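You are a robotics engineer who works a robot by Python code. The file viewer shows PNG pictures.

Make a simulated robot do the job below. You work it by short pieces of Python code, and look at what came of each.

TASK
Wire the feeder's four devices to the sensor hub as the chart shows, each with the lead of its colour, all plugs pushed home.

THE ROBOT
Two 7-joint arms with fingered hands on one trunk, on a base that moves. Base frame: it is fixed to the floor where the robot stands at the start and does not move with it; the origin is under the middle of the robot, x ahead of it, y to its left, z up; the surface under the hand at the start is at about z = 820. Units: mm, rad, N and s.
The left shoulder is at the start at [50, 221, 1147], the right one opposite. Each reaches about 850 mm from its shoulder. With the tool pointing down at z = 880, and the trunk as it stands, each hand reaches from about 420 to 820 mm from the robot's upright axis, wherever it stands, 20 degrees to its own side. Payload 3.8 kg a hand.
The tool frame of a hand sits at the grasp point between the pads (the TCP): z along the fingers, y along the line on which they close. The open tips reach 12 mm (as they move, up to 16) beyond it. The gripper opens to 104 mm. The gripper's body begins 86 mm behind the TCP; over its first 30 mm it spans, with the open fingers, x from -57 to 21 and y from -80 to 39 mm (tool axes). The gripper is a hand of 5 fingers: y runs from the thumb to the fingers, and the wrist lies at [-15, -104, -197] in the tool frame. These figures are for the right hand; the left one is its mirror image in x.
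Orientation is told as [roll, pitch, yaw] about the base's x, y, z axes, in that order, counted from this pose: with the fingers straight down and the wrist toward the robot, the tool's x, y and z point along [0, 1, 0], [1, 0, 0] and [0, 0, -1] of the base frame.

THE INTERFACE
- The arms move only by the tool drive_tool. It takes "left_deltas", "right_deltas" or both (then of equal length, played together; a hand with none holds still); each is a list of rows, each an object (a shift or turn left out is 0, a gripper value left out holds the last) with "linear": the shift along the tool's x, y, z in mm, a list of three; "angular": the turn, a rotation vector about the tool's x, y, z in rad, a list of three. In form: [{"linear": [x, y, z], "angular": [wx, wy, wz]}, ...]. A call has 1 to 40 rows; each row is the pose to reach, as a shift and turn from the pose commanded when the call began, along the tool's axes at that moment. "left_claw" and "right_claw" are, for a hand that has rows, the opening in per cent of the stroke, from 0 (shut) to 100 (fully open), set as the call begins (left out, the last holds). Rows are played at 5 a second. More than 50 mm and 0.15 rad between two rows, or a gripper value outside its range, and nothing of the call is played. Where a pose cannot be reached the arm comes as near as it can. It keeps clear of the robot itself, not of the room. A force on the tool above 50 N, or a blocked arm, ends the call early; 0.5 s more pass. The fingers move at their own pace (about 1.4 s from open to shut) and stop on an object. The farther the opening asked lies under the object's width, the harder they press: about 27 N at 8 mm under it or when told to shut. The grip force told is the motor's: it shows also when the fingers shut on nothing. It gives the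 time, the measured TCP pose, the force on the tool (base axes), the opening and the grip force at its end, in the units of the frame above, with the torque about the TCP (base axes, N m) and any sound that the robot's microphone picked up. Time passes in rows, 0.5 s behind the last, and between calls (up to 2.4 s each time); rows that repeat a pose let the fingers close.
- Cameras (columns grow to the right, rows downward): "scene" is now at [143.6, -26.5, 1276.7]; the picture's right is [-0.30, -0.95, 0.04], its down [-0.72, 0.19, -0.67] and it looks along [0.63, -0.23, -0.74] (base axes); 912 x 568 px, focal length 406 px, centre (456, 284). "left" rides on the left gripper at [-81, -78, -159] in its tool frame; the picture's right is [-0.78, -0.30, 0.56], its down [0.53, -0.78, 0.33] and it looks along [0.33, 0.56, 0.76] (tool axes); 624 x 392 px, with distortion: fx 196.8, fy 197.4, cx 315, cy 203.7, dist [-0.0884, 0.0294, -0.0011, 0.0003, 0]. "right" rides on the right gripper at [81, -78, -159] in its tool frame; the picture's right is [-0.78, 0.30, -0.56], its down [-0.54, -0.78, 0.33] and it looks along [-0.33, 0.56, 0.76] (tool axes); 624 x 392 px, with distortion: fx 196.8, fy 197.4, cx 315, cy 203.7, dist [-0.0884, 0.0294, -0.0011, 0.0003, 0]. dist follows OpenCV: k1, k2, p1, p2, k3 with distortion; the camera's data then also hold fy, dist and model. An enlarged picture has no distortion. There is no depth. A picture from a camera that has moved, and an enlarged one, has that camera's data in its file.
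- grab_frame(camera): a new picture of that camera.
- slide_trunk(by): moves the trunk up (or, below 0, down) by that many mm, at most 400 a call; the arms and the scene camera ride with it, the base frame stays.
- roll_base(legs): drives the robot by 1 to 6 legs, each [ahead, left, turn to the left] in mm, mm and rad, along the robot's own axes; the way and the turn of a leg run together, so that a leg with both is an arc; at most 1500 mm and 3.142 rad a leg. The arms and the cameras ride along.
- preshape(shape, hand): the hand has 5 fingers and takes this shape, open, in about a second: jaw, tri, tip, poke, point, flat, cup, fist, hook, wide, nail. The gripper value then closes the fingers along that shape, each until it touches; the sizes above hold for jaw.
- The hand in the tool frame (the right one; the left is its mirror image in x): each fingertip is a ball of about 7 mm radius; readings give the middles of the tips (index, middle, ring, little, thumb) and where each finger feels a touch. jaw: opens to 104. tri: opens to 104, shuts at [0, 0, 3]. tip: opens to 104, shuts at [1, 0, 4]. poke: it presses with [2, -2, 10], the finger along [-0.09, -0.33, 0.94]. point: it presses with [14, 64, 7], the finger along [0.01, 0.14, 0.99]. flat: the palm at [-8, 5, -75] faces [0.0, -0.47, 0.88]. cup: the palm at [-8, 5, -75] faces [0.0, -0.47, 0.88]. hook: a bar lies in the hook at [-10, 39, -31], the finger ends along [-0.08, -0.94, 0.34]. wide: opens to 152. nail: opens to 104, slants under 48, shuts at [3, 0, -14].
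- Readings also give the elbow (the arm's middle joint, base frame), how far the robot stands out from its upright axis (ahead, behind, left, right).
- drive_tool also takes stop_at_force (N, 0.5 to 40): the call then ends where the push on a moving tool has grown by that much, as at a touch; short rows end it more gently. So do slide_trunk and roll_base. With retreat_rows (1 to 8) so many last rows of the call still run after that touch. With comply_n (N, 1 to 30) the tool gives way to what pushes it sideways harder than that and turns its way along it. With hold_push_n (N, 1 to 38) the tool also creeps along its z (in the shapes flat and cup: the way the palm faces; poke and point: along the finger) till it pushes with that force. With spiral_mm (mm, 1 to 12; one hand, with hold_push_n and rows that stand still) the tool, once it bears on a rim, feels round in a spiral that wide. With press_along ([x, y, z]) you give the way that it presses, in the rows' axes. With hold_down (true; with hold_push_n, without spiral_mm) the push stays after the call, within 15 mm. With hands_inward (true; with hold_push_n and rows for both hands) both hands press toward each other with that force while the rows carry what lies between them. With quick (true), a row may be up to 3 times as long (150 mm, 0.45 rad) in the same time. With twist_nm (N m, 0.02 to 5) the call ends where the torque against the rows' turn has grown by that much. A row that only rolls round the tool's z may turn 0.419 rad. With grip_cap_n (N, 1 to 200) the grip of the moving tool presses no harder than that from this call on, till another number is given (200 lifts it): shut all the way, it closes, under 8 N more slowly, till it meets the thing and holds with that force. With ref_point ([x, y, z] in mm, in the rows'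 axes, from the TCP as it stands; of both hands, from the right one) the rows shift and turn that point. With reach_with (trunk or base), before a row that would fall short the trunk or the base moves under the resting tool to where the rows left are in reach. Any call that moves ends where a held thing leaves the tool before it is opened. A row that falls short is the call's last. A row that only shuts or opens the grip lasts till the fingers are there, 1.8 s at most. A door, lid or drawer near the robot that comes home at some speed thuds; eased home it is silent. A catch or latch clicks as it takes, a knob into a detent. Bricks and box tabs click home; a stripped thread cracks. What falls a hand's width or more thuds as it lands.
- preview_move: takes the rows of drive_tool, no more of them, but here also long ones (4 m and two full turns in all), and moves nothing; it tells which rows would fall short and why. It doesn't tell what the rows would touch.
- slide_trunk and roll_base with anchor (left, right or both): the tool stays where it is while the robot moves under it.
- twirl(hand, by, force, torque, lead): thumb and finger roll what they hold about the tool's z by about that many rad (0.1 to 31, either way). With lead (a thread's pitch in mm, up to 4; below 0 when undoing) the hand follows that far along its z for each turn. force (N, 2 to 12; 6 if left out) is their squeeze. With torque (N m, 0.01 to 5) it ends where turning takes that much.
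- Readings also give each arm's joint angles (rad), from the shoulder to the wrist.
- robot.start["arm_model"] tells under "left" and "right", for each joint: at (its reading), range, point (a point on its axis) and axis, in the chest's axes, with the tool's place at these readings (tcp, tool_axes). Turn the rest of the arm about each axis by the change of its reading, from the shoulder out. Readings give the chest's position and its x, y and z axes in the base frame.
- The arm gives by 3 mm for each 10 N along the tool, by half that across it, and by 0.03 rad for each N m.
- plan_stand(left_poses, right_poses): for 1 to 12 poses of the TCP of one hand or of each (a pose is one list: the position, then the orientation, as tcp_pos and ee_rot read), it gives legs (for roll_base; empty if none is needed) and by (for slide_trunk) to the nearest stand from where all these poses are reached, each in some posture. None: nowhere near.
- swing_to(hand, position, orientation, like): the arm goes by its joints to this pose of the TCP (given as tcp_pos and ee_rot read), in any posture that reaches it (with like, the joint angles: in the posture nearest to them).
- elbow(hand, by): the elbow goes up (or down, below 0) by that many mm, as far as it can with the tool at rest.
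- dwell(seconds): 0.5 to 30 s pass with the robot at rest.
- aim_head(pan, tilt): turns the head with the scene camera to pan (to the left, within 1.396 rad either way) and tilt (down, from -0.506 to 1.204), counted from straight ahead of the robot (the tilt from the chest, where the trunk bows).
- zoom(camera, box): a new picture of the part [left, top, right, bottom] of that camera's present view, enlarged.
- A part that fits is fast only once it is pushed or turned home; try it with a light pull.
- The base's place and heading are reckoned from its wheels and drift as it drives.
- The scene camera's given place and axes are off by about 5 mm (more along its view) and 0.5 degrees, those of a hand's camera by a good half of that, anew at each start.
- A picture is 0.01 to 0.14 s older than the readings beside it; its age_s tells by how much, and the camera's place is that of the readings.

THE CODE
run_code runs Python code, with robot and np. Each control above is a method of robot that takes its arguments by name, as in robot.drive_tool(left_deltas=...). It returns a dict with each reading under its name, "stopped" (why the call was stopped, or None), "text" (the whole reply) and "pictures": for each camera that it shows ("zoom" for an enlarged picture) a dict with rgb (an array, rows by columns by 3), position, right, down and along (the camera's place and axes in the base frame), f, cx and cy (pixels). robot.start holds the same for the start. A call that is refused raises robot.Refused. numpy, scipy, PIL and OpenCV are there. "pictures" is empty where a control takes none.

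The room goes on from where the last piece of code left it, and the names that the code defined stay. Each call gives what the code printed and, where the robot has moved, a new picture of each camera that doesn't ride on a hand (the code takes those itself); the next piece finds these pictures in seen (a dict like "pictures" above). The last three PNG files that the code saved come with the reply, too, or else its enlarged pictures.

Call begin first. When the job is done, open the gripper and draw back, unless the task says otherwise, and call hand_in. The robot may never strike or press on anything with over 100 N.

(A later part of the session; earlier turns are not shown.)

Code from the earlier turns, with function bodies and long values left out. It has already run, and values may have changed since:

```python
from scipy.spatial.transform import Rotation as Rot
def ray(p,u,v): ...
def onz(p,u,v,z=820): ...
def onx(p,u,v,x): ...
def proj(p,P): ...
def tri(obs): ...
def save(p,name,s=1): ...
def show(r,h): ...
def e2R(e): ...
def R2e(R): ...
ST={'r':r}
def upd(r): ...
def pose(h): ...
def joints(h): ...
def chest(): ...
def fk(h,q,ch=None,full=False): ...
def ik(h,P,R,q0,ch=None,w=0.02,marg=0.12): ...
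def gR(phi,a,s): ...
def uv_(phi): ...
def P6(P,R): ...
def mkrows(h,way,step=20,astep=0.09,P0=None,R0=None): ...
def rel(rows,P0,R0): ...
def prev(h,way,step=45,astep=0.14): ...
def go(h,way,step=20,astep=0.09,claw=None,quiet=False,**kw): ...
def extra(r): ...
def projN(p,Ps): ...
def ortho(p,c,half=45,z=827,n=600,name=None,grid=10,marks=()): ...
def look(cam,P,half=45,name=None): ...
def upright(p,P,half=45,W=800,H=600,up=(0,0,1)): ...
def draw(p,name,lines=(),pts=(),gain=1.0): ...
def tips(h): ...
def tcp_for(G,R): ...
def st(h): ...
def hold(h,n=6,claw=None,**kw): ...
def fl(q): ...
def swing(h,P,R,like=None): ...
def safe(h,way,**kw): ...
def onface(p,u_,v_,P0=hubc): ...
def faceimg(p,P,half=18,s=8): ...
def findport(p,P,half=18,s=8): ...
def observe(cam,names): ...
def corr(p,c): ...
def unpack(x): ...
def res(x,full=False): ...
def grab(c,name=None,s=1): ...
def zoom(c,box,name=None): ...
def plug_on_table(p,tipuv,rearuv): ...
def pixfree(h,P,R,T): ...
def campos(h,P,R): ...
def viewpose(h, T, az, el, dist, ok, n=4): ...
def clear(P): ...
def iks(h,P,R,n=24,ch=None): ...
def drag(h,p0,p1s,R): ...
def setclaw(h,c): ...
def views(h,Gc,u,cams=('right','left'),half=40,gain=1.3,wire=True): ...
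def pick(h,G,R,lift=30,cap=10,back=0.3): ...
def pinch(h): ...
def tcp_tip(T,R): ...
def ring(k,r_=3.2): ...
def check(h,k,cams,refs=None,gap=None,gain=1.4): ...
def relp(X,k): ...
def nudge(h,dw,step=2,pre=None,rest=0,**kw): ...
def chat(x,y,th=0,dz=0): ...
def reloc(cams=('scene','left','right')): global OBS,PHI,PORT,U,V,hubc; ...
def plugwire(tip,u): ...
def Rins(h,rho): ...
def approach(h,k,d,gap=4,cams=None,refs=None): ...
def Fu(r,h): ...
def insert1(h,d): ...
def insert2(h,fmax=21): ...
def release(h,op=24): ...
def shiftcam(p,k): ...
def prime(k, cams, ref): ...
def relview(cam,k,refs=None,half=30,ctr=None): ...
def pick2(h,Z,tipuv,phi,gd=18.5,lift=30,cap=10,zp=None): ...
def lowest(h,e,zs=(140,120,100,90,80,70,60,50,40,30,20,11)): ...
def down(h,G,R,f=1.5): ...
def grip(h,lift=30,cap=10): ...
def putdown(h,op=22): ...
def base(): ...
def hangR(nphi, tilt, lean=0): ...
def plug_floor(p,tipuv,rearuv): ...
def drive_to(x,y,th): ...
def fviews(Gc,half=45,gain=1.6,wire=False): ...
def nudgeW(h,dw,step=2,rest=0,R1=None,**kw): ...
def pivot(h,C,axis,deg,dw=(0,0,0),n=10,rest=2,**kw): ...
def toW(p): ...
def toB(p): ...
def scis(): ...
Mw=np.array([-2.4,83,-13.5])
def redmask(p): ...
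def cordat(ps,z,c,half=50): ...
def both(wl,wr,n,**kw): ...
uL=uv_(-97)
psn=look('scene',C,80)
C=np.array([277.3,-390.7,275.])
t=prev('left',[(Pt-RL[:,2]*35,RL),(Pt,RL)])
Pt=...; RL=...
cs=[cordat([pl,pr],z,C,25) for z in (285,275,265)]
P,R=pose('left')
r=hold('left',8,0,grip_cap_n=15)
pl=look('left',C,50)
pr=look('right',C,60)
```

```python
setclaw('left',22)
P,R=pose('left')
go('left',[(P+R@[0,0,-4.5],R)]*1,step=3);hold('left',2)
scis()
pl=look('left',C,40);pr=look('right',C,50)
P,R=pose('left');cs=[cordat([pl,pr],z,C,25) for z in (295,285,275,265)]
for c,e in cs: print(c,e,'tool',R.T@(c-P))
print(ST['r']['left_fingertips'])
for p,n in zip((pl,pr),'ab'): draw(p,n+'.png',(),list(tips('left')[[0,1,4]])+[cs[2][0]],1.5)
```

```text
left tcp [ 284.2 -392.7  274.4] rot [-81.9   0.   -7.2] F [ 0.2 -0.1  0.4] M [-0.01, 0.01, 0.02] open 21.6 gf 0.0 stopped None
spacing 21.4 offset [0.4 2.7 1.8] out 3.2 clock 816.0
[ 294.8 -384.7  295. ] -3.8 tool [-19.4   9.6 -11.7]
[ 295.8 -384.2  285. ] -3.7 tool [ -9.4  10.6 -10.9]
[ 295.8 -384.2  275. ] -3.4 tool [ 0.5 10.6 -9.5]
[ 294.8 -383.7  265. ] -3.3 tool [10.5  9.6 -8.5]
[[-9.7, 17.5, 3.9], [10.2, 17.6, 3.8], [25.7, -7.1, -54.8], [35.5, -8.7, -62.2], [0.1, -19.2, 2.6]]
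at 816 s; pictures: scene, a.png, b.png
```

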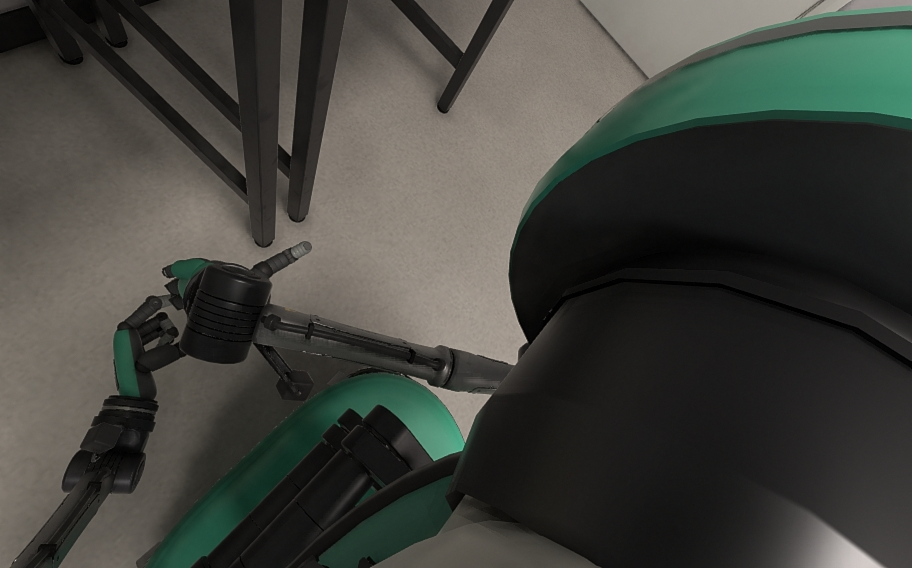

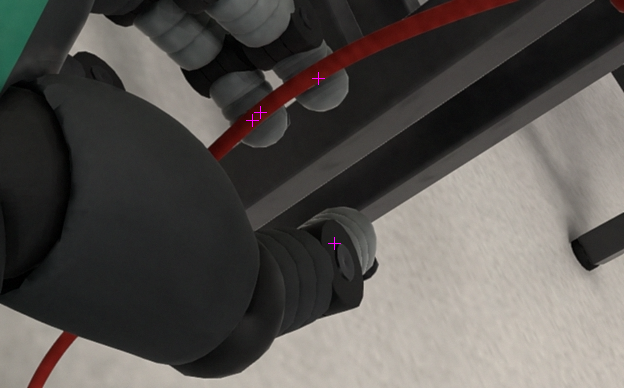

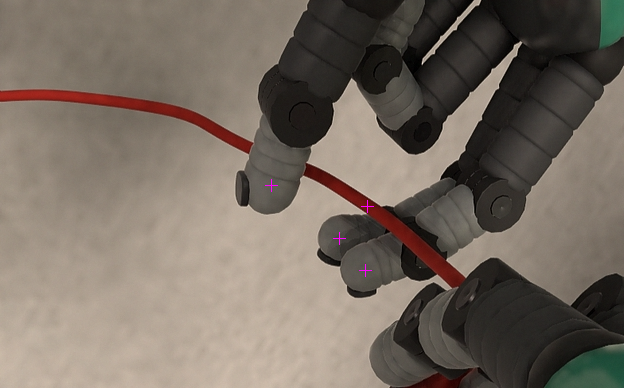

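```python
def cordtool():
    P,R=pose('left');pl=look('left',P,40);pr=look('right',P,50)
    cs=[R.T@(cordat([pl,pr],P[2]+dz,P,25)[0]-P) for dz in (9,0,-9)];print('cord in tool',cs);return np.mean(cs,0),pl,pr
P,R=pose('left')
go('left',[(P+R@[0,9,-13],R)]*1,step=4);hold('left',3)
c,pl,pr=cordtool()
if abs(c[2]-3.2)>1.5 or abs(c[1])>5:
    P,R=pose('left');go('left',[(P+R@[0,c[1],c[2]-3.2],R)],step=4);hold('left',2);c,pl,pr=cordtool()
if abs(c[2]-3.2)<=1.8:
    r=hold('left',6,0,grip_cap_n=10);st('left');print(r['left_fingertips'])
scis()
c,pl,pr=cordtool()
for p,n in zip((pl,pr),'ab'): draw(p,n+'.png',(),list(tips('left')[[0,1,4]]),1.5)
```

```text
left tcp [ 292.9 -381.3  276.6] rot [-81.9   0.1  -7.2] F [-0.8  0.4  0.4] M [-0.05, -0.02, 0.04] open 21.6 gf 0.0 stopped None
cord in tool [array([-9.2,  3.3,  0.8]), array([-0.2,  3.2,  1.6]), array([8.7, 2.7, 2.9])]
   tips [-9.3  1.9  4.1] [ 0.5 -7.1  4.2] touch None open 0.2 gf 9.9
[[-9.3, 1.9, 4.1], [9.1, 3.4, 3.9], [24.9, -6.4, -61.7], [36.4, -7.3, -68.0], [0.5, -7.1, 4.2]]
spacing 21.6 offset [ 0.3  2.6 -0.1] out 1.8 clock 820.3
cord in tool [array([-9.4, -5.1,  2.4]), array([-0.4,  1.4,  2.8]), array([8.5, 7.4, 3.8])]
at 820 s; pictures: scene, a.png, b.png
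```

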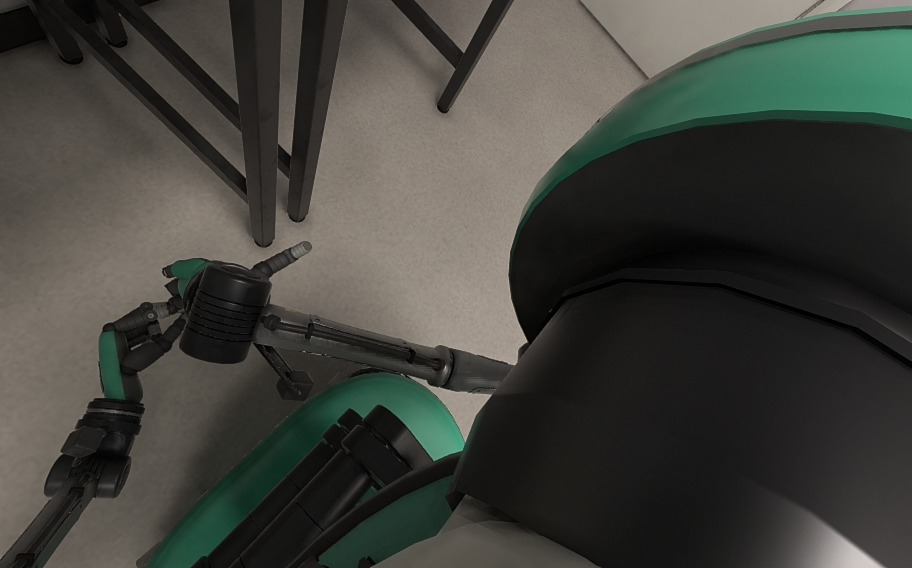

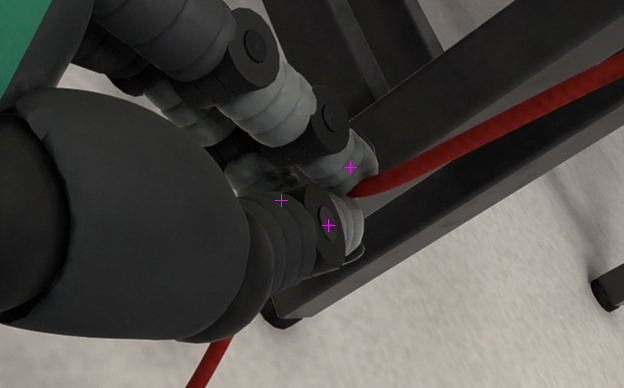

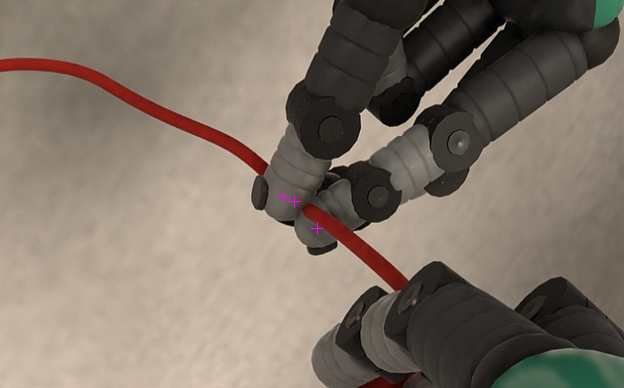

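```python
d0=pose('right')[0]-pose('left')[0]
r=upd(robot.slide_trunk(by=120));print(r['stopped'],r.get('heard'),r['trunk travel left (down, up)']);show(r,'left');show(r,'right')
print(pose('right')[0]-pose('left')[0]-d0,r['left_fingertips']);scis()
P,R=pose('left');pl=look('left',P,40);pr=grab('right')
draw(pl,'a.png',(),(),1.5);save(pr,'b.png',1.5)
```

```text
None None [-4.0, 452.0]
left tcp [ 294.  -381.1  279.2] rot [-82.2  -0.2  -7.2] F [0.1 0.  0.5] M [0.02, 0.01, 0.01] open 0.2 gf 10.2 stopped None
right tcp [ 236.5 -470.3  410.1] rot [-35.1  42.9  55.3] F [ 0.7 -0.4 -0.6] M [-0.04, 0.01, -0.01] open 151.7 gf 0.1 stopped None
[-3.2 -1.5 -1. ] [[-9.3, 1.9, 4.1], [9.1, 3.4, 3.9], [25.2, -5.2, -64.8], [36.9, -5.8, -69.8], [0.5, -7.1, 4.2]]
spacing 21.6 offset [0.1 2.9 0.6] out 2.5 clock 821.9
at 822 s; pictures: scene, a.png, b.png
```

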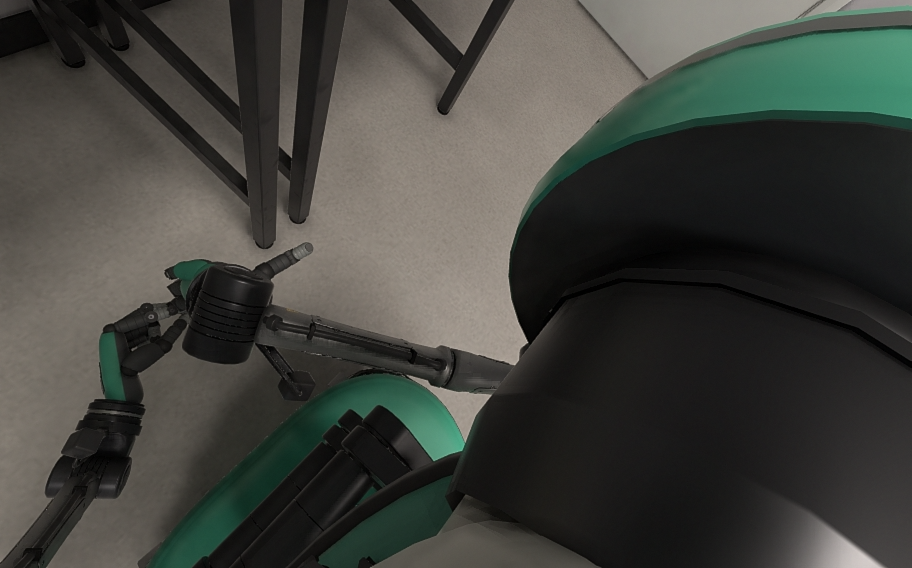

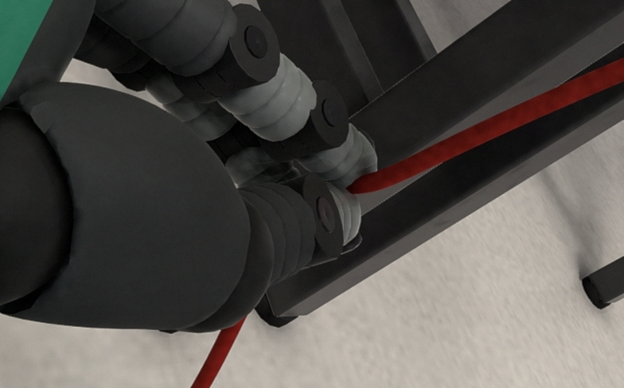

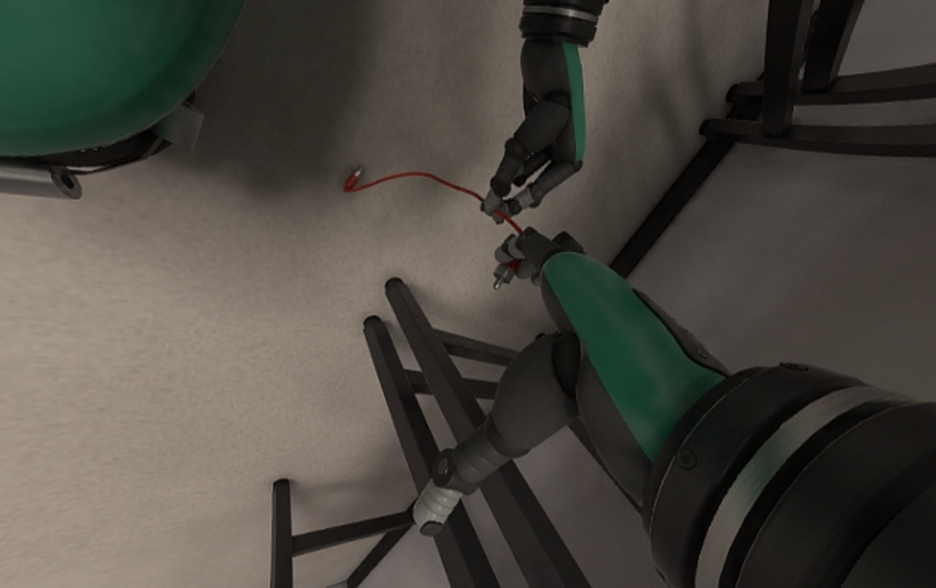

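```python
print(ST['r']['text'][:200])
def pair(dw,rv=(0,0,0),n=14,dry=False,**kw):
    a={};C0=pose('left')[0]
    for h in ('left','right'):
        P0,R0=pose(h);rows=[]
        for s in np.arange(1,n+1)/n:
            s=0.5*s+0.5*(s*s*(3-2*s));Q=Rot.from_rotvec(np.radians(rv)*s).as_matrix()
            rows.append((C0+Q@(P0-C0)+np.array(dw)*s,Q@R0))
        a[h+'_deltas']=rel(rows,P0,R0)
    o=robot.preview_move(**a)['text']
    if dry: return o[:260]
    if not o.startswith('every row'): print(o);raise SystemExit('not in reach')
    r=upd(robot.drive_tool(**a,**kw));show(r,'left');show(r,'right');print(fl(joints('left')),fl(joints('right')),r.get('heard'));return r
def holds():
    r=ST['r'];f=np.array(r['left_fingertips']);P,R=pose('left')
    print('left tips',f[0],f[1],f[4],'plug rel',R.T@(tips('right')[:2].mean(0)-P));return scis()
holds()
pair([0,0,140],(0,-15,0),n=14);holds()
r=upd(robot.roll_base(legs=[[-130,0,0]]));print(r['stopped'],r.get('heard'),r['robot x, y, heading']);holds()
pr=grab('right');save(pr,'b.png',1.5)
```

```text
clock: 821.9
left_tcp_pos: [294.0, -381.1, 279.2]
left_ee_rot: [-1.434, -0.003, -0.125]
left_wrist_force: [0.1, 0.0, 0.5]
left_moment: [0.02, 0.01, 0.01]
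left_opening: 0.2
left_gripper_force: 10.2
lef
left tips [-9.3  1.9  4.1] [9.1 3.4 3.9] [ 0.5 -7.1  4.2] plug rel [-86.9 -18.5  20. ]
spacing 21.6 offset [0.1 2.9 0.6] out 2.5 clock 821.9
right hand would fall short: row 12, 13, 14 (row 12: joint 4 at its end (1 is at the shoulder); short by 7.0 mm and 0.017 rad; the last pose is in reach with the trunk moved by 50.0 mm; with reach_with the robot looks for a place from which the rows are in reach)
left fingertips at the last pose, as now bent (base frame): [[293.0, -387.0, 428.0], [300.0, -385.0, 411.0], [301.0, -314.0, 405.0], [304.0, -307.0, 394.0], [287.0, -385.0, 417.0]]
right fingertips at the last pose, as now bent (base frame): [[242.0, -406.0, 490.0], [258.0, -410.0, 502.0], [268.0, -410.0, 513.0], [273.0, -399.0, 539.0], [151.0, -508.0, 586.0]]
Traceback (most recent call last):
  File "code138", line 18, in <module>
    pair([0,0,140],(0,-15,0),n=14);holds()
    ~~~~^^^^^^^^^^^^^^^^^^^^^^^^^^
  File "code138", line 12, in pair
    if not o.startswith('every row'): print(o);raise SystemExit('not in reach')
                                               ^^^^^^^^^^^^^^^^^^^^^^^^^^^^^^^^
SystemExit: not in reach
at 824 s; pictures: scene
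```

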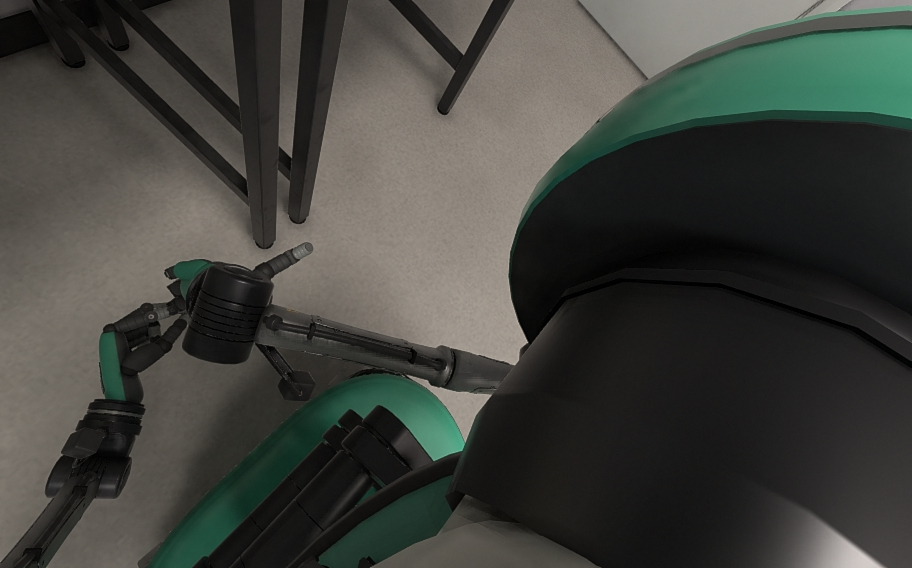

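```python
print([l for l in ST['r']['text'].split('\n') if 'trunk' in l or 'short' in l])
pair([0,0,90],(0,-10,0),n=10);holds()
r=upd(robot.slide_trunk(by=100));print(r['stopped'],r.get('heard'),r['trunk travel left (down, up)'],[l for l in r['text'].split('\n') if 'trunk' in l or 'short' in l]);show(r,'left');show(r,'right');holds()
print(fl(joints('left')),fl(joints('right')))
pr=grab('right');save(pr,'b.png',1.5)
```

```text
['trunk travel left (down, up): [-4.0, 452.0]']
left tcp [ 295.2 -380.7  369.6] rot [-80.8 -10.1  -7.1] F [-0.1  0.2  0.7] M [-0.01, 0.02, -0.01] open 0.2 gf 10.3 stopped None
right tcp [ 214.3 -469.4  489.3] rot [-45.   36.8  48.8] F [ 0.2 -0.7 -0.4] M [-0.04, 0.05, 0.02] open 151.7 gf 0.1 stopped None
[0.76, 0.43, -1.34, 1.16, 0.66, 0.72, 1.17] [0.0, 0.34, -0.64, 2.44, -0.6, -1.48, -0.82] None
left tips [-9.3  1.9  4.1] [9.1 3.4 3.9] [-0.3 -6.2  4.3] plug rel [-88.6 -20.4  19.6]
spacing 21.6 offset [0.1 2.6 1.6] out 3.0 clock 826.5
None None [-104.0, 352.0] ['trunk travel left (down, up): [-104.0, 352.0]']
left tcp [ 293.1 -379.8  467.6] rot [-80.8  -9.9  -7.3] F [-0.6 -0.2 -0.5] M [0.02, 0.04, -0.02] open 0.2 gf 10.2 stopped None
right tcp [ 213.6 -468.4  587.3] rot [-45.1  36.8  48.7] F [0.  0.2 0.2] M [-0.01, 0.04, 0.01] open 151.1 gf 0.0 stopped None
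left tips [-9.3  1.9  4.1] [9.1 3.4 3.9] [-0.3 -6.2  4.3] plug rel [-87.6 -19.4  18.5]
spacing 21.0 offset [-0.   2.8  2.3] out 3.6 clock 828.3
[0.6, 0.2, -1.17, 0.74, 0.32, 0.83, 1.46] [-0.02, 0.34, -0.62, 2.24, -0.47, -1.44, -0.78]
at 828 s; pictures: scene, b.png
```

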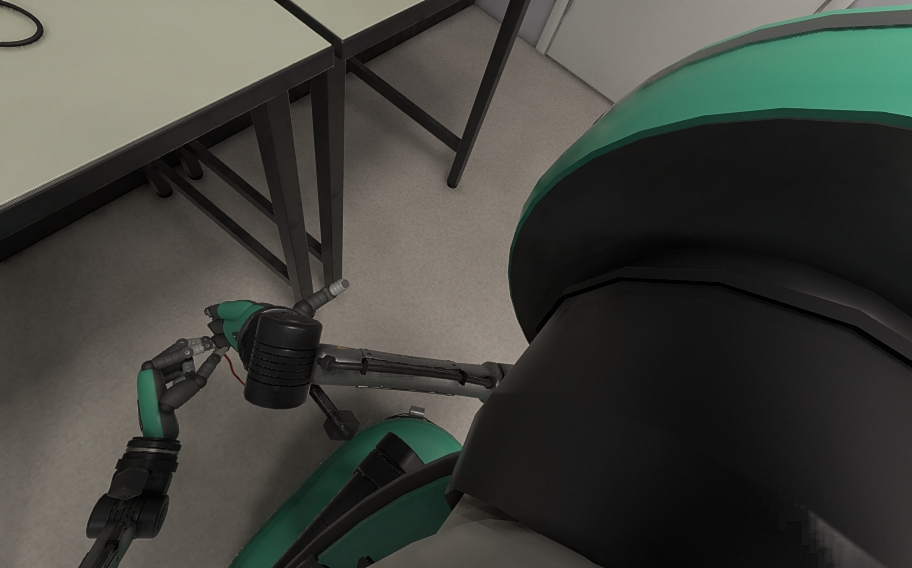

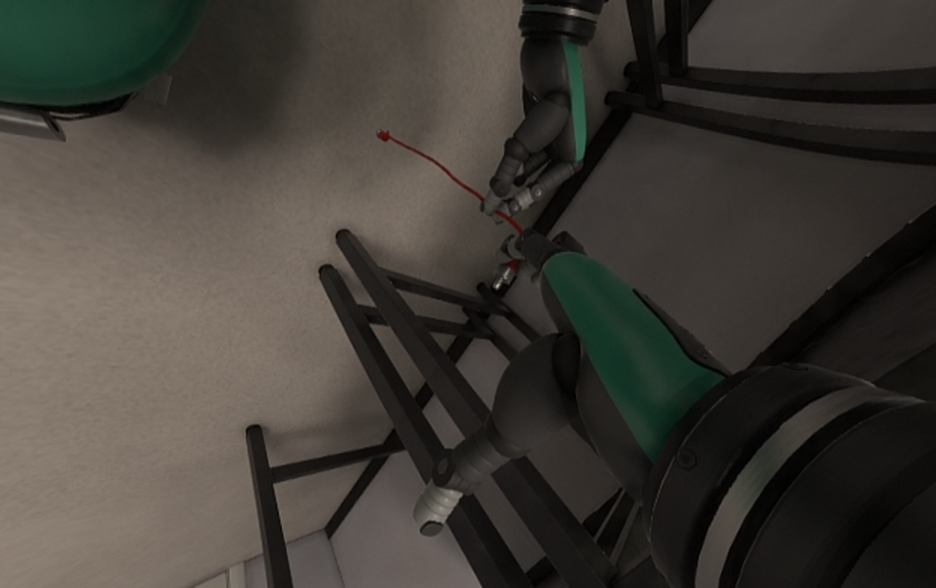

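```python
r=upd(robot.roll_base(legs=[[-150,0,0]]));print(r['stopped'],r.get('heard'),r['robot x, y, heading']);holds()
for dw,rv in (([50,0,150],(0,-30,0)),([50,0,100],(0,-30,0)),([40,0,100],(0,-20,0))):
    t=pair(dw,rv,dry=True);print(dw,rv,t[:150])
    if t.startswith('every'): pair(dw,rv,n=14);holds();break
r=upd(robot.slide_trunk(by=320));print(r['stopped'],r.get('heard'),r['trunk travel left (down, up)']);show(r,'left');show(r,'right');holds()
print(fl(joints('left')),fl(joints('right')))
upd(robot.aim_head(pan=-0.1,tilt=0.7))
pr=grab('right');save(pr,'b.png',1.5)
```

```text
None None [-289.9, -231.1, -0.134]
left tips [-9.3  1.9  4.1] [9.1 3.4 3.9] [-0.3 -6.2  4.3] plug rel [-88.2 -18.1  20.1]
spacing 21.7 offset [-0.5  3.   1.1] out 2.9 clock 832.4
[50, 0, 150] (0, -30, 0) every row is in reach
left fingertips at the last pose, as now bent (base frame): [[192.0, -368.0, 627.0], [206.0, -366.0, 615.0], [210.0, -295.0, 610
left tcp [ 198.7 -363.4  619.3] rot [-76.3 -39.9  -9.1] F [-1.1  0.1  0.8] M [-0.02, 0.05, -0.03] open 0.2 gf 9.8 stopped None
right tcp [  67.3 -450.7  682.6] rot [-68.   14.7  38.2] F [ 1.2  0.2 -0.6] M [-0.1, 0.07, -0.09] open 152.2 gf 0.1 stopped None
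[0.6, 0.42, -1.02, 1.27, 0.23, 0.72, 1.13] [-0.22, 0.51, -0.71, 2.47, -0.99, -1.17, -0.41] None
left tips [-9.3  1.9  4.1] [9.1 3.4 3.9] [-0.3 -6.2  4.3] plug rel [-89.4 -21.4  18.1]
spacing 22.1 offset [0.8 2.3 1.9] out 2.9 clock 836.3
None None [-424.0, 32.0]
left tcp [ 196.9 -362.5  938.4] rot [-76.1 -39.9  -9.3] F [ 0.2 -0.2  1. ] M [0.02, 0.03, 0.04] open 0.2 gf 10.5 stopped None
right tcp [  69.  -450.6 1004. ] rot [-68.1  14.6  38.1] F [-0.4  0.6 -0.7] M [-0.02, 0.02, -0.01] open 152.2 gf 0.1 stopped None
left tips [-9.3  1.9  4.1] [9.1 3.4 3.9] [-0.3 -6.2  4.3] plug rel [-89.1 -16.5  17.6]
spacing 21.5 offset [-0.2  3.2  1.9] out 3.6 clock 840.7
[0.54, 0.12, -0.99, 0.6, 0.08, 0.99, 1.33] [-0.31, 0.36, -0.59, 2.22, -0.8, -1.06, -0.52]
at 842 s; pictures: scene, b.png
```

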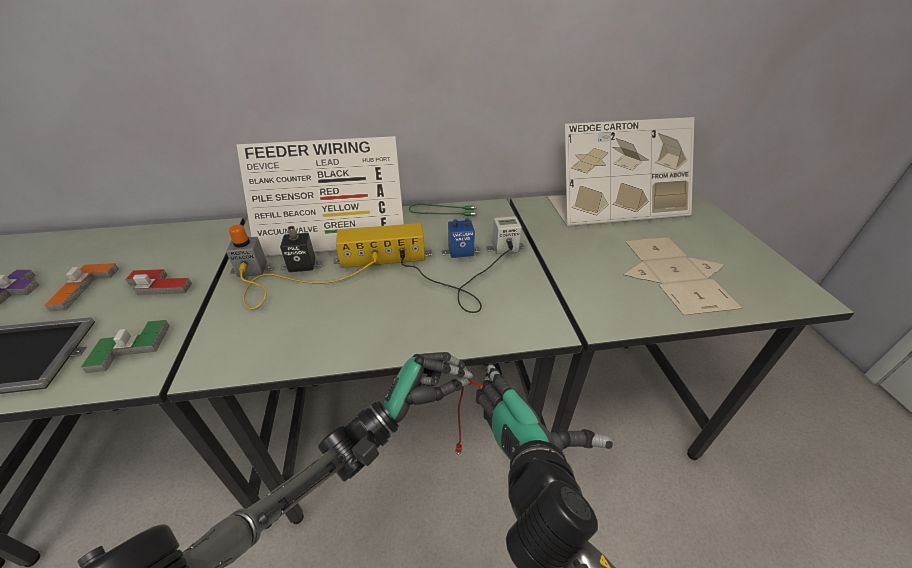

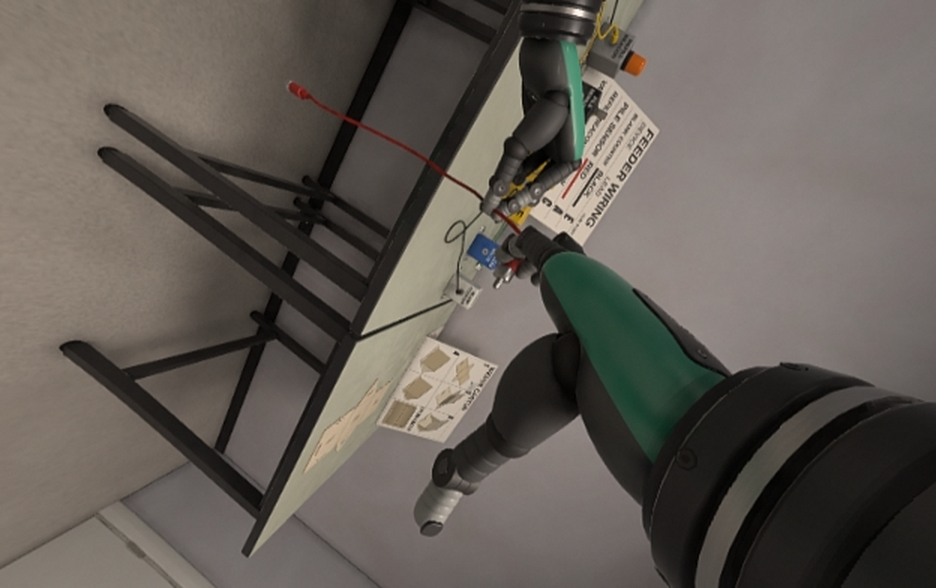

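```python
for dw,rv in (([40,80,240],(0,-30,0)),([70,80,240],(0,-30,0)),([70,80,240],(0,-45,0)),([100,80,240],(0,-15,0)),([100,120,240],(0,-30,0))):
    print(dw,rv,pair(dw,rv,n=16,dry=True)[:230])
pr=grab('right');psn=grab('scene')
print(tri([(pr,290/1.5,84/1.5),(psn,459,453)]))
```

```text
[40, 80, 240] (0, -30, 0) every row is in reach
left fingertips at the last pose, as now bent (base frame): [[230.0, -288.0, 1184.0], [248.0, -286.0, 1180.0], [254.0, -215.0, 1177.0], [264.0, -208.0, 1173.0], [236.0, -286.0, 1173.0]]
right fingertips at th
[70, 80, 240] (0, -30, 0) every row is in reach
left fingertips at the last pose, as now bent (base frame): [[260.0, -288.0, 1184.0], [278.0, -286.0, 1180.0], [284.0, -215.0, 1177.0], [294.0, -208.0, 1173.0], [266.0, -286.0, 1173.0]]
right fingertips at th
[70, 80, 240] (0, -45, 0) every row is in reach
left fingertips at the last pose, as now bent (base frame): [[259.0, -288.0, 1182.0], [277.0, -286.0, 1182.0], [284.0, -215.0, 1182.0], [295.0, -208.0, 1180.0], [268.0, -286.0, 1173.0]]
right fingertips at th
[100, 80, 240] (0, -15, 0) every row is in reach
left fingertips at the last pose, as now bent (base frame): [[292.0, -288.0, 1185.0], [307.0, -286.0, 1177.0], [313.0, -215.0, 1173.0], [322.0, -208.0, 1167.0], [294.0, -286.0, 1174.0]]
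right fingertips at th
[100, 120, 240] (0, -30, 0) every row is in reach
left fingertips at the last pose, as now bent (base frame): [[290.0, -248.0, 1184.0], [308.0, -246.0, 1180.0], [314.0, -175.0, 1177.0], [324.0, -168.0, 1173.0], [296.0, -246.0, 1173.0]]
right fingertips at th
(array([ 231.2, -363.1,  610.8]), [0.8, 0.8])
at 845 s; pictures: scene
```

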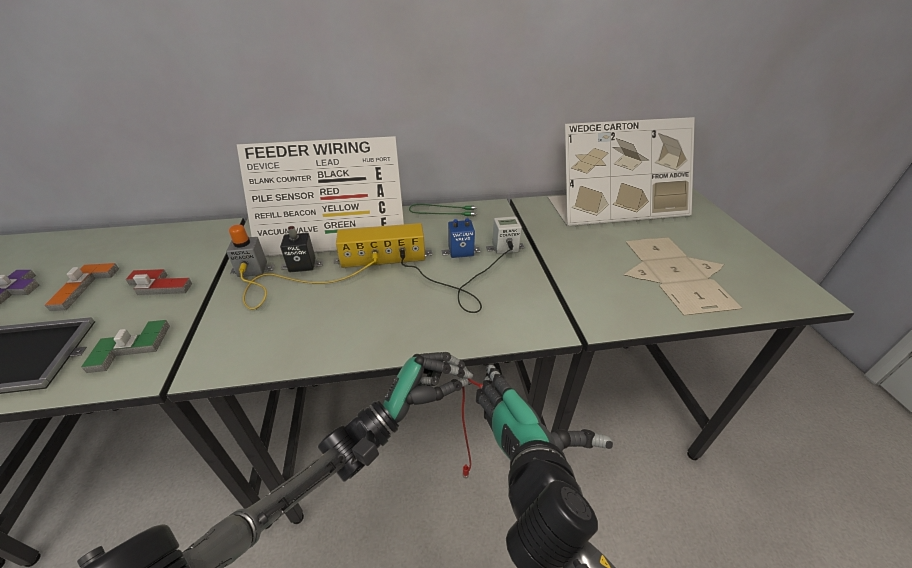

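```python
for dw,rv in (([50,20,270],(0,-10,0)),([50,40,270],(0,-20,0)),([40,80,270],(0,-30,0))):
    t=pair(dw,rv,n=18,dry=True);print(dw,rv,t[:150])
    if t.startswith('every'): pair(dw,rv,n=18);ok=holds();break
pr=grab('right');psn=grab('scene');save(pr,'b.png',1.5);save(grab('left'),'a.png',1.5)
```

```text
[50, 20, 270] (0, -10, 0) every row is in reach
left fingertips at the last pose, as now bent (base frame): [[242.0, -348.0, 1216.0], [257.0, -346.0, 1206.0], [262.0, -275.0, 1
left tcp [ 250.2 -343.3 1209.3] rot [-73.9 -49.7 -10.8] F [-1.6 -0.3  0.2] M [0.05, 0.01, -0.01] open 0.2 gf 9.9 stopped None
right tcp [ 109.7 -429.5 1251.3] rot [-74.5   7.1  36.9] F [ 0.9  0.6 -0.9] M [-0.03, 0.01, -0.05] open 151.4 gf 0.1 stopped None
[0.72, 0.55, -0.94, 1.49, 0.11, 0.43, 1.52] [0.29, 0.22, -0.68, 2.49, -0.57, -1.63, -0.88] None
left tips [-8.8  1.1  4.9] [9.1 3.4 3.9] [-0.3 -6.2  4.3] plug rel [-89.6 -20.2  17.4]
spacing 20.5 offset [-0.5  4.   0.7] out 3.3 clock 851.4
at 852 s; pictures: scene, b.png, a.png
```

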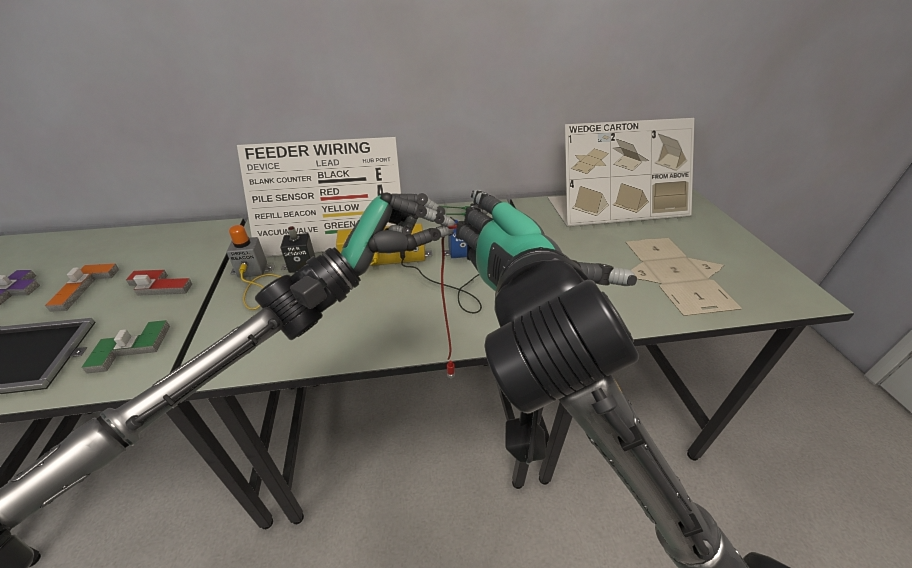

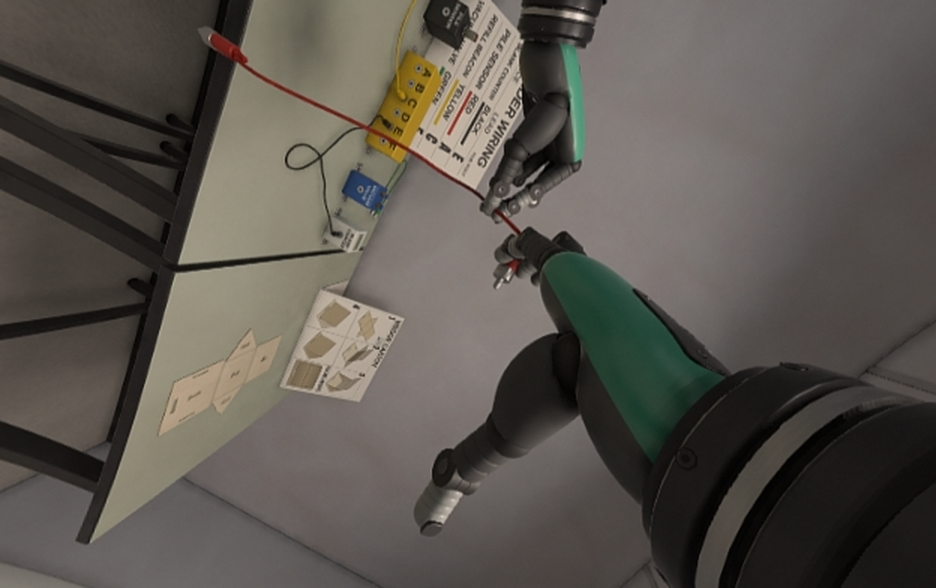

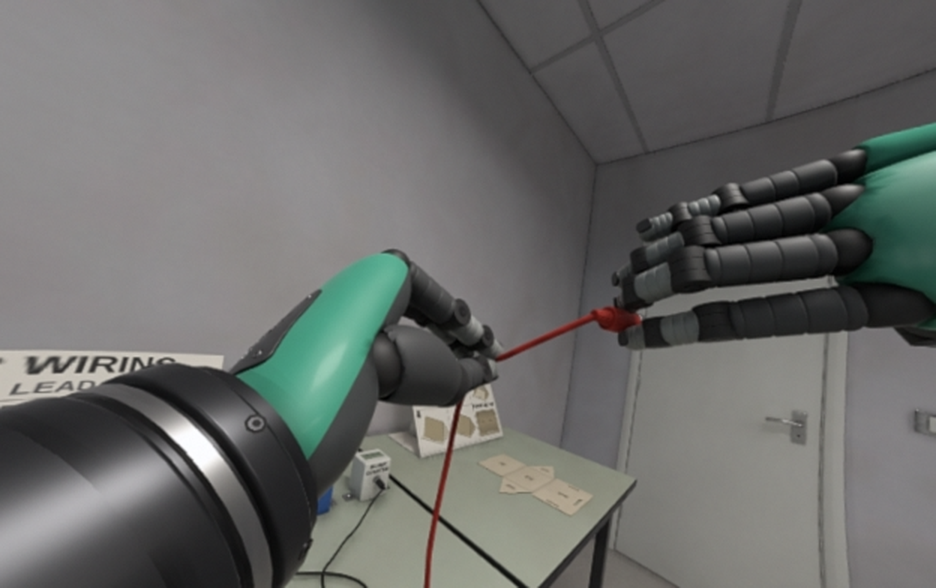

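```python
print(tri([(pr,202/1.5,30/1.5),(psn,451,376)]))
drive_to(-20,-250,0);holds();print(pose('left')[0])
for dw,rv in (([0,60,-90],(0,15,0)),([-10,130,-170],(0,30,0)),([-20,230,-300],(0,50,0))):
    print(pair(dw,rv,n=18,dry=True)[:200])
pr=grab('right');psn=grab('scene');save(pr,'b.png',1.5)
```

```text
(array([ 249.6, -348.4,  870.5]), [4.0, 4.0])
base [-22.0, -249.7, -0.0] None None
left tips [-8.8  1.1  4.9] [9.1 3.4 3.9] [-0.3 -6.2  4.3] plug rel [-90.5 -20.1  18.5]
spacing 21.4 offset [0.  3.8 1.8] out 4.0 clock 858.0
[ 525.5 -289.5 1209.3]
every row is in reach
left fingertips at the last pose, as now bent (base frame): [[521.0, -235.0, 1127.0], [534.0, -231.0, 1114.0], [528.0, -160.0, 1111.0], [534.0, -153.0, 1102.0], [521.0, -233.0, 1
every row is in reach
left fingertips at the last pose, as now bent (base frame): [[513.0, -165.0, 1047.0], [522.0, -161.0, 1032.0], [516.0, -90.0, 1030.0], [519.0, -83.0, 1020.0], [510.0, -163.0, 103
every row is in reach
left fingertips at the last pose, as now bent (base frame): [[506.0, -65.0, 918.0], [509.0, -61.0, 900.0], [503.0, 10.0, 901.0], [502.0, 17.0, 890.0], [499.0, -63.0, 909.0]]
righ
at 858 s; pictures: scene, b.png
```

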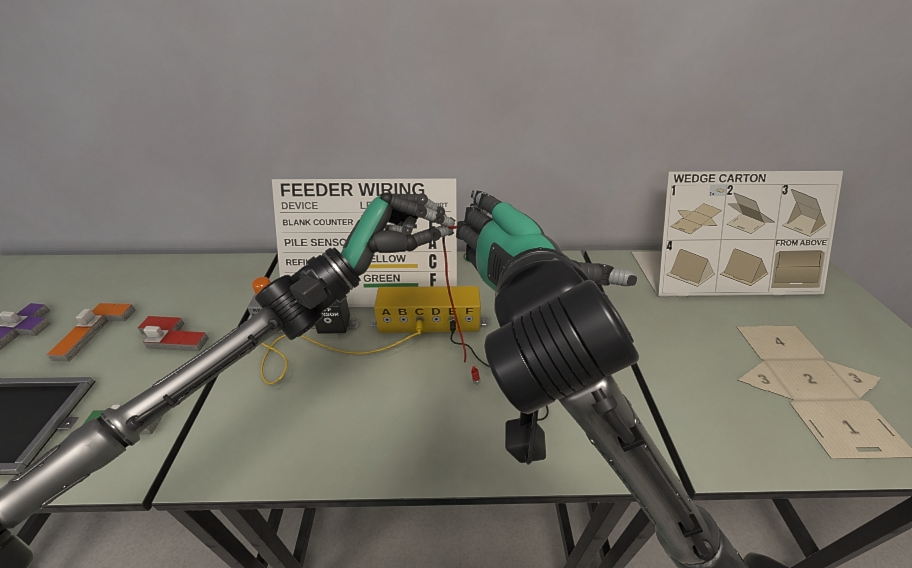

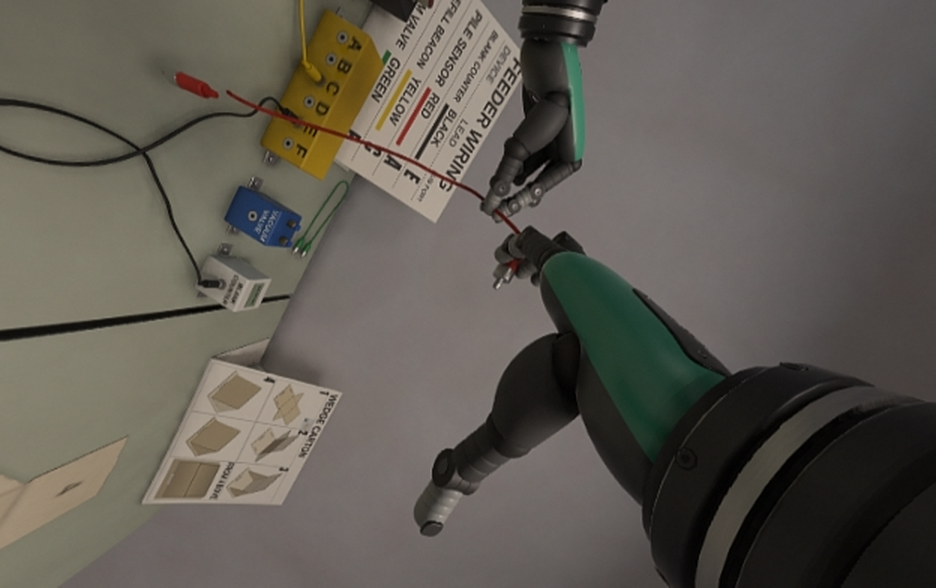

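```python
pair([0,0,-48],(0,8,0),n=8)
pair([-5,90,-70],(0,14,0),n=12);holds()
save(look('scene',[520,-230,860],200),'a.png')
```

```text
left tcp [ 524.8 -290.  1160.6] rot [-74.4 -41.8  -3.2] F [-0.8 -0.4  1.2] M [0.05, -0.01, 0.0] open 0.2 gf 9.9 stopped None
right tcp [ 405.  -394.  1220.8] rot [-68.8  12.7  45.1] F [ 0.7  0.4 -0.9] M [-0.09, 0.05, -0.04] open 150.9 gf 0.0 stopped None
[0.69, 0.55, -0.98, 1.44, 0.14, 0.42, 1.57] [0.3, 0.21, -0.65, 2.43, -0.48, -1.7, -0.9] None
left tcp [ 519.9 -197.6 1090.9] rot [-75.4 -27.8  -2.3] F [-1.2 -0.3  0.3] M [0.01, 0.0, -0.02] open 0.2 gf 10.3 stopped None
right tcp [ 417.2 -304.3 1177.4] rot [-58.6  22.3  48.3] F [-0.1  1.2 -1.4] M [-0.07, 0.03, -0.01] open 152.0 gf 0.0 stopped None
[0.67, 0.74, -1.08, 1.38, 0.2, 0.52, 1.78] [0.47, -0.01, -0.79, 2.09, -0.45, -1.87, -0.83] None
left tips [-8.8  1.1  4.9] [9.1 3.4 3.9] [-0.3 -6.2  4.3] plug rel [-90.3 -19.9  20.4]
spacing 21.8 offset [-0.1  4.6  2.5] out 5.1 clock 865.5
at 866 s; pictures: scene, a.png
```

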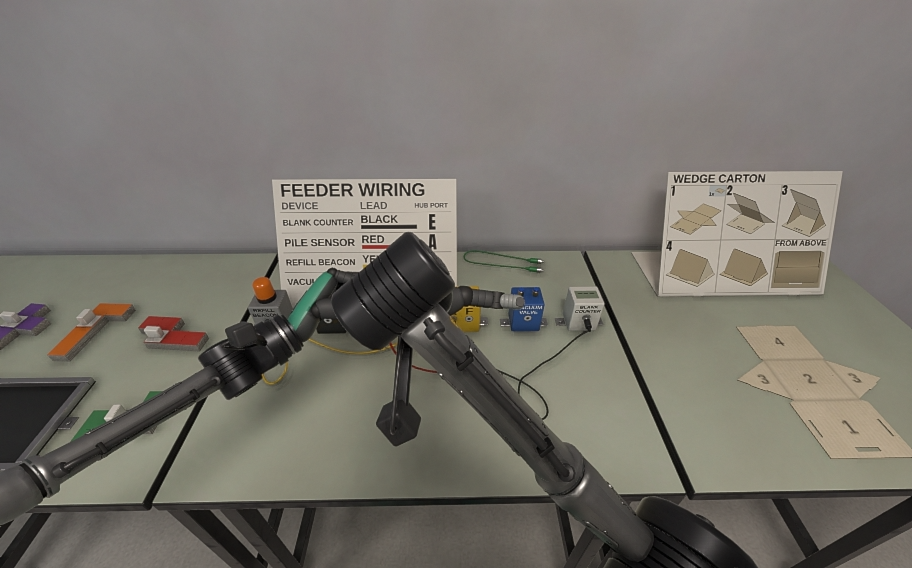

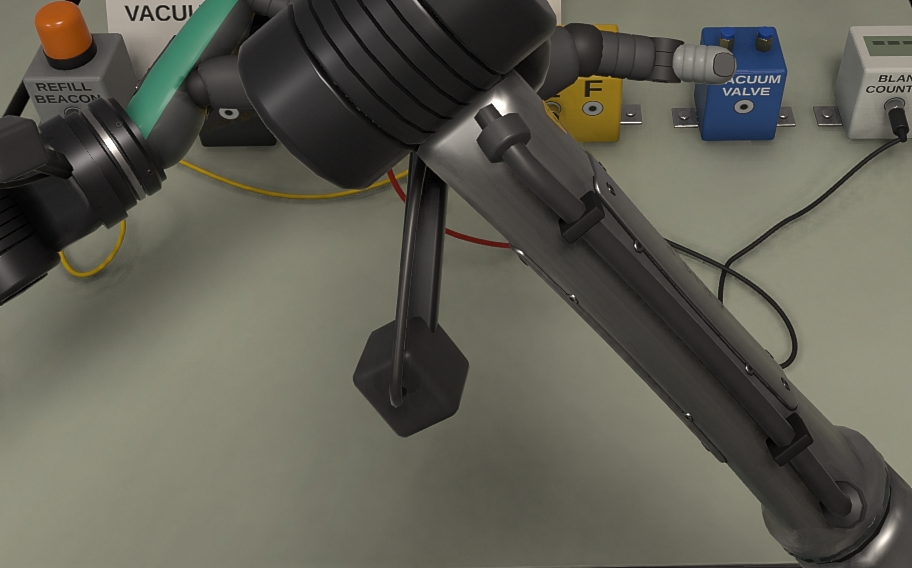

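```python
pair([0,130,-185],(0,25,0),n=18);holds()
save(grab('right'),'b.png',1.5);save(grab('left'),'a.png',1.5)
```

```text
left hand would fall short: row 18 (row 18: the arm is stretched; short by 4.0 mm and 0.0 rad; the last pose is in reach with the trunk moved by -100.0 mm; with reach_with the robot looks for a place from which the rows are in reach)
left fingertips at the last pose, as now bent (base frame): [[520.0, -76.0, 914.0], [524.0, -71.0, 897.0], [518.0, 0.0, 897.0], [518.0, 7.0, 887.0], [514.0, -73.0, 905.0]]
right fingertips at the last pose, as now bent (base frame): [[484.0, -106.0, 984.0], [504.0, -108.0, 993.0], [515.0, -107.0, 1002.0], [525.0, -97.0, 1028.0], [426.0, -221.0, 1089.0]]
Traceback (most recent call last):
  File "code145", line 1, in <module>
    pair([0,130,-185],(0,25,0),n=18);holds()
    ~~~~^^^^^^^^^^^^^^^^^^^^^^^^^^^^
  File "code138", line 12, in pair
    if not o.startswith('every row'): print(o);raise SystemExit('not in reach')
                                               ^^^^^^^^^^^^^^^^^^^^^^^^^^^^^^^^
SystemExit: not in reach
at 866 s; pictures: scene
```

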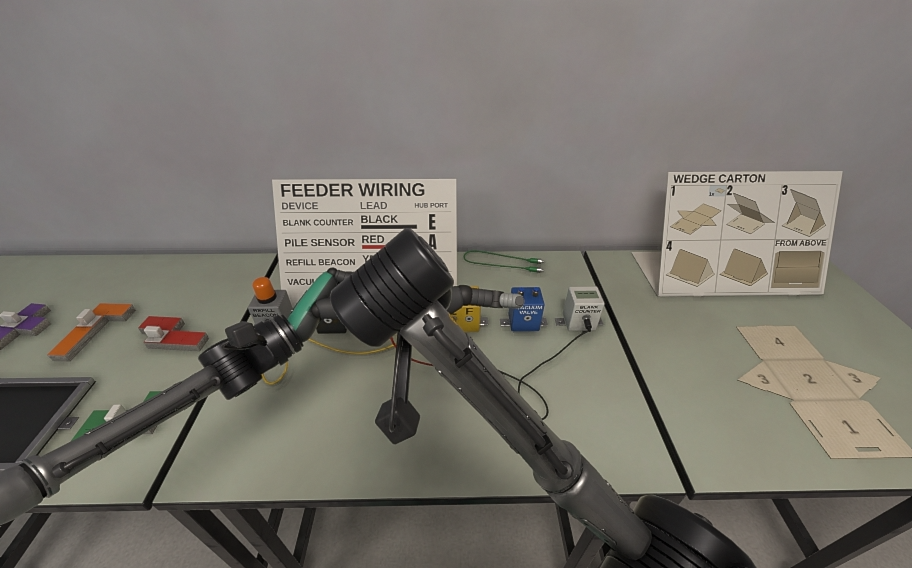

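```python
pair([0,110,-95],(0,24,0),n=14);holds()
r=upd(robot.slide_trunk(by=-88));print(r['stopped'],r.get('heard'),r['trunk travel left (down, up)']);show(r,'left');show(r,'right');holds()
save(grab('right'),'b.png',1.5);save(grab('left'),'a.png',1.5)
```

```text
left tcp [519.8 -87.9 996.3] rot [-76.5  -3.7  -2.2] F [-0.8  0.1  0.2] M [0.01, 0.01, 0.02] open 0.2 gf 9.9 stopped None
right tcp [ 460.5 -193.8 1116.7] rot [-36.2  36.8  59.6] F [ 0.   0.6 -0.6] M [-0.11, 0.03, 0.02] open 151.9 gf 0.1 stopped None
[0.8, 0.81, -1.36, 1.07, 0.15, 0.73, 2.25] [0.92, -0.2, -0.92, 1.34, 0.13, -1.88, -0.54] None
left tips [-8.8  1.1  4.9] [9.1 3.4 3.9] [-0.3 -6.2  4.3] plug rel [-89.4 -20.6  19.7]
spacing 20.3 offset [0.1 4.3 2.2] out 4.6 clock 869.7
None None [-337.0, 119.0]
left tcp [520.6 -89.1 910.2] rot [-76.4  -3.8  -2. ] F [-1.  -0.5  0.7] M [-0.01, 0.0, -0.03] open 0.2 gf 9.8 stopped None
right tcp [ 460.9 -192.9 1030.9] rot [-35.9  36.6  59.6] F [-0.1  0.8 -0.5] M [-0.08, 0.05, -0.01] open 151.1 gf 0.1 stopped None
left tips [-8.8  1.1  4.9] [9.1 3.4 3.9] [-0.3 -6.2  4.3] plug rel [-89.2 -20.7  17.6]
spacing 20.2 offset [0.4 4.6 2.7] out 5.2 clock 871.4
at 872 s; pictures: scene, b.png, a.png
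```

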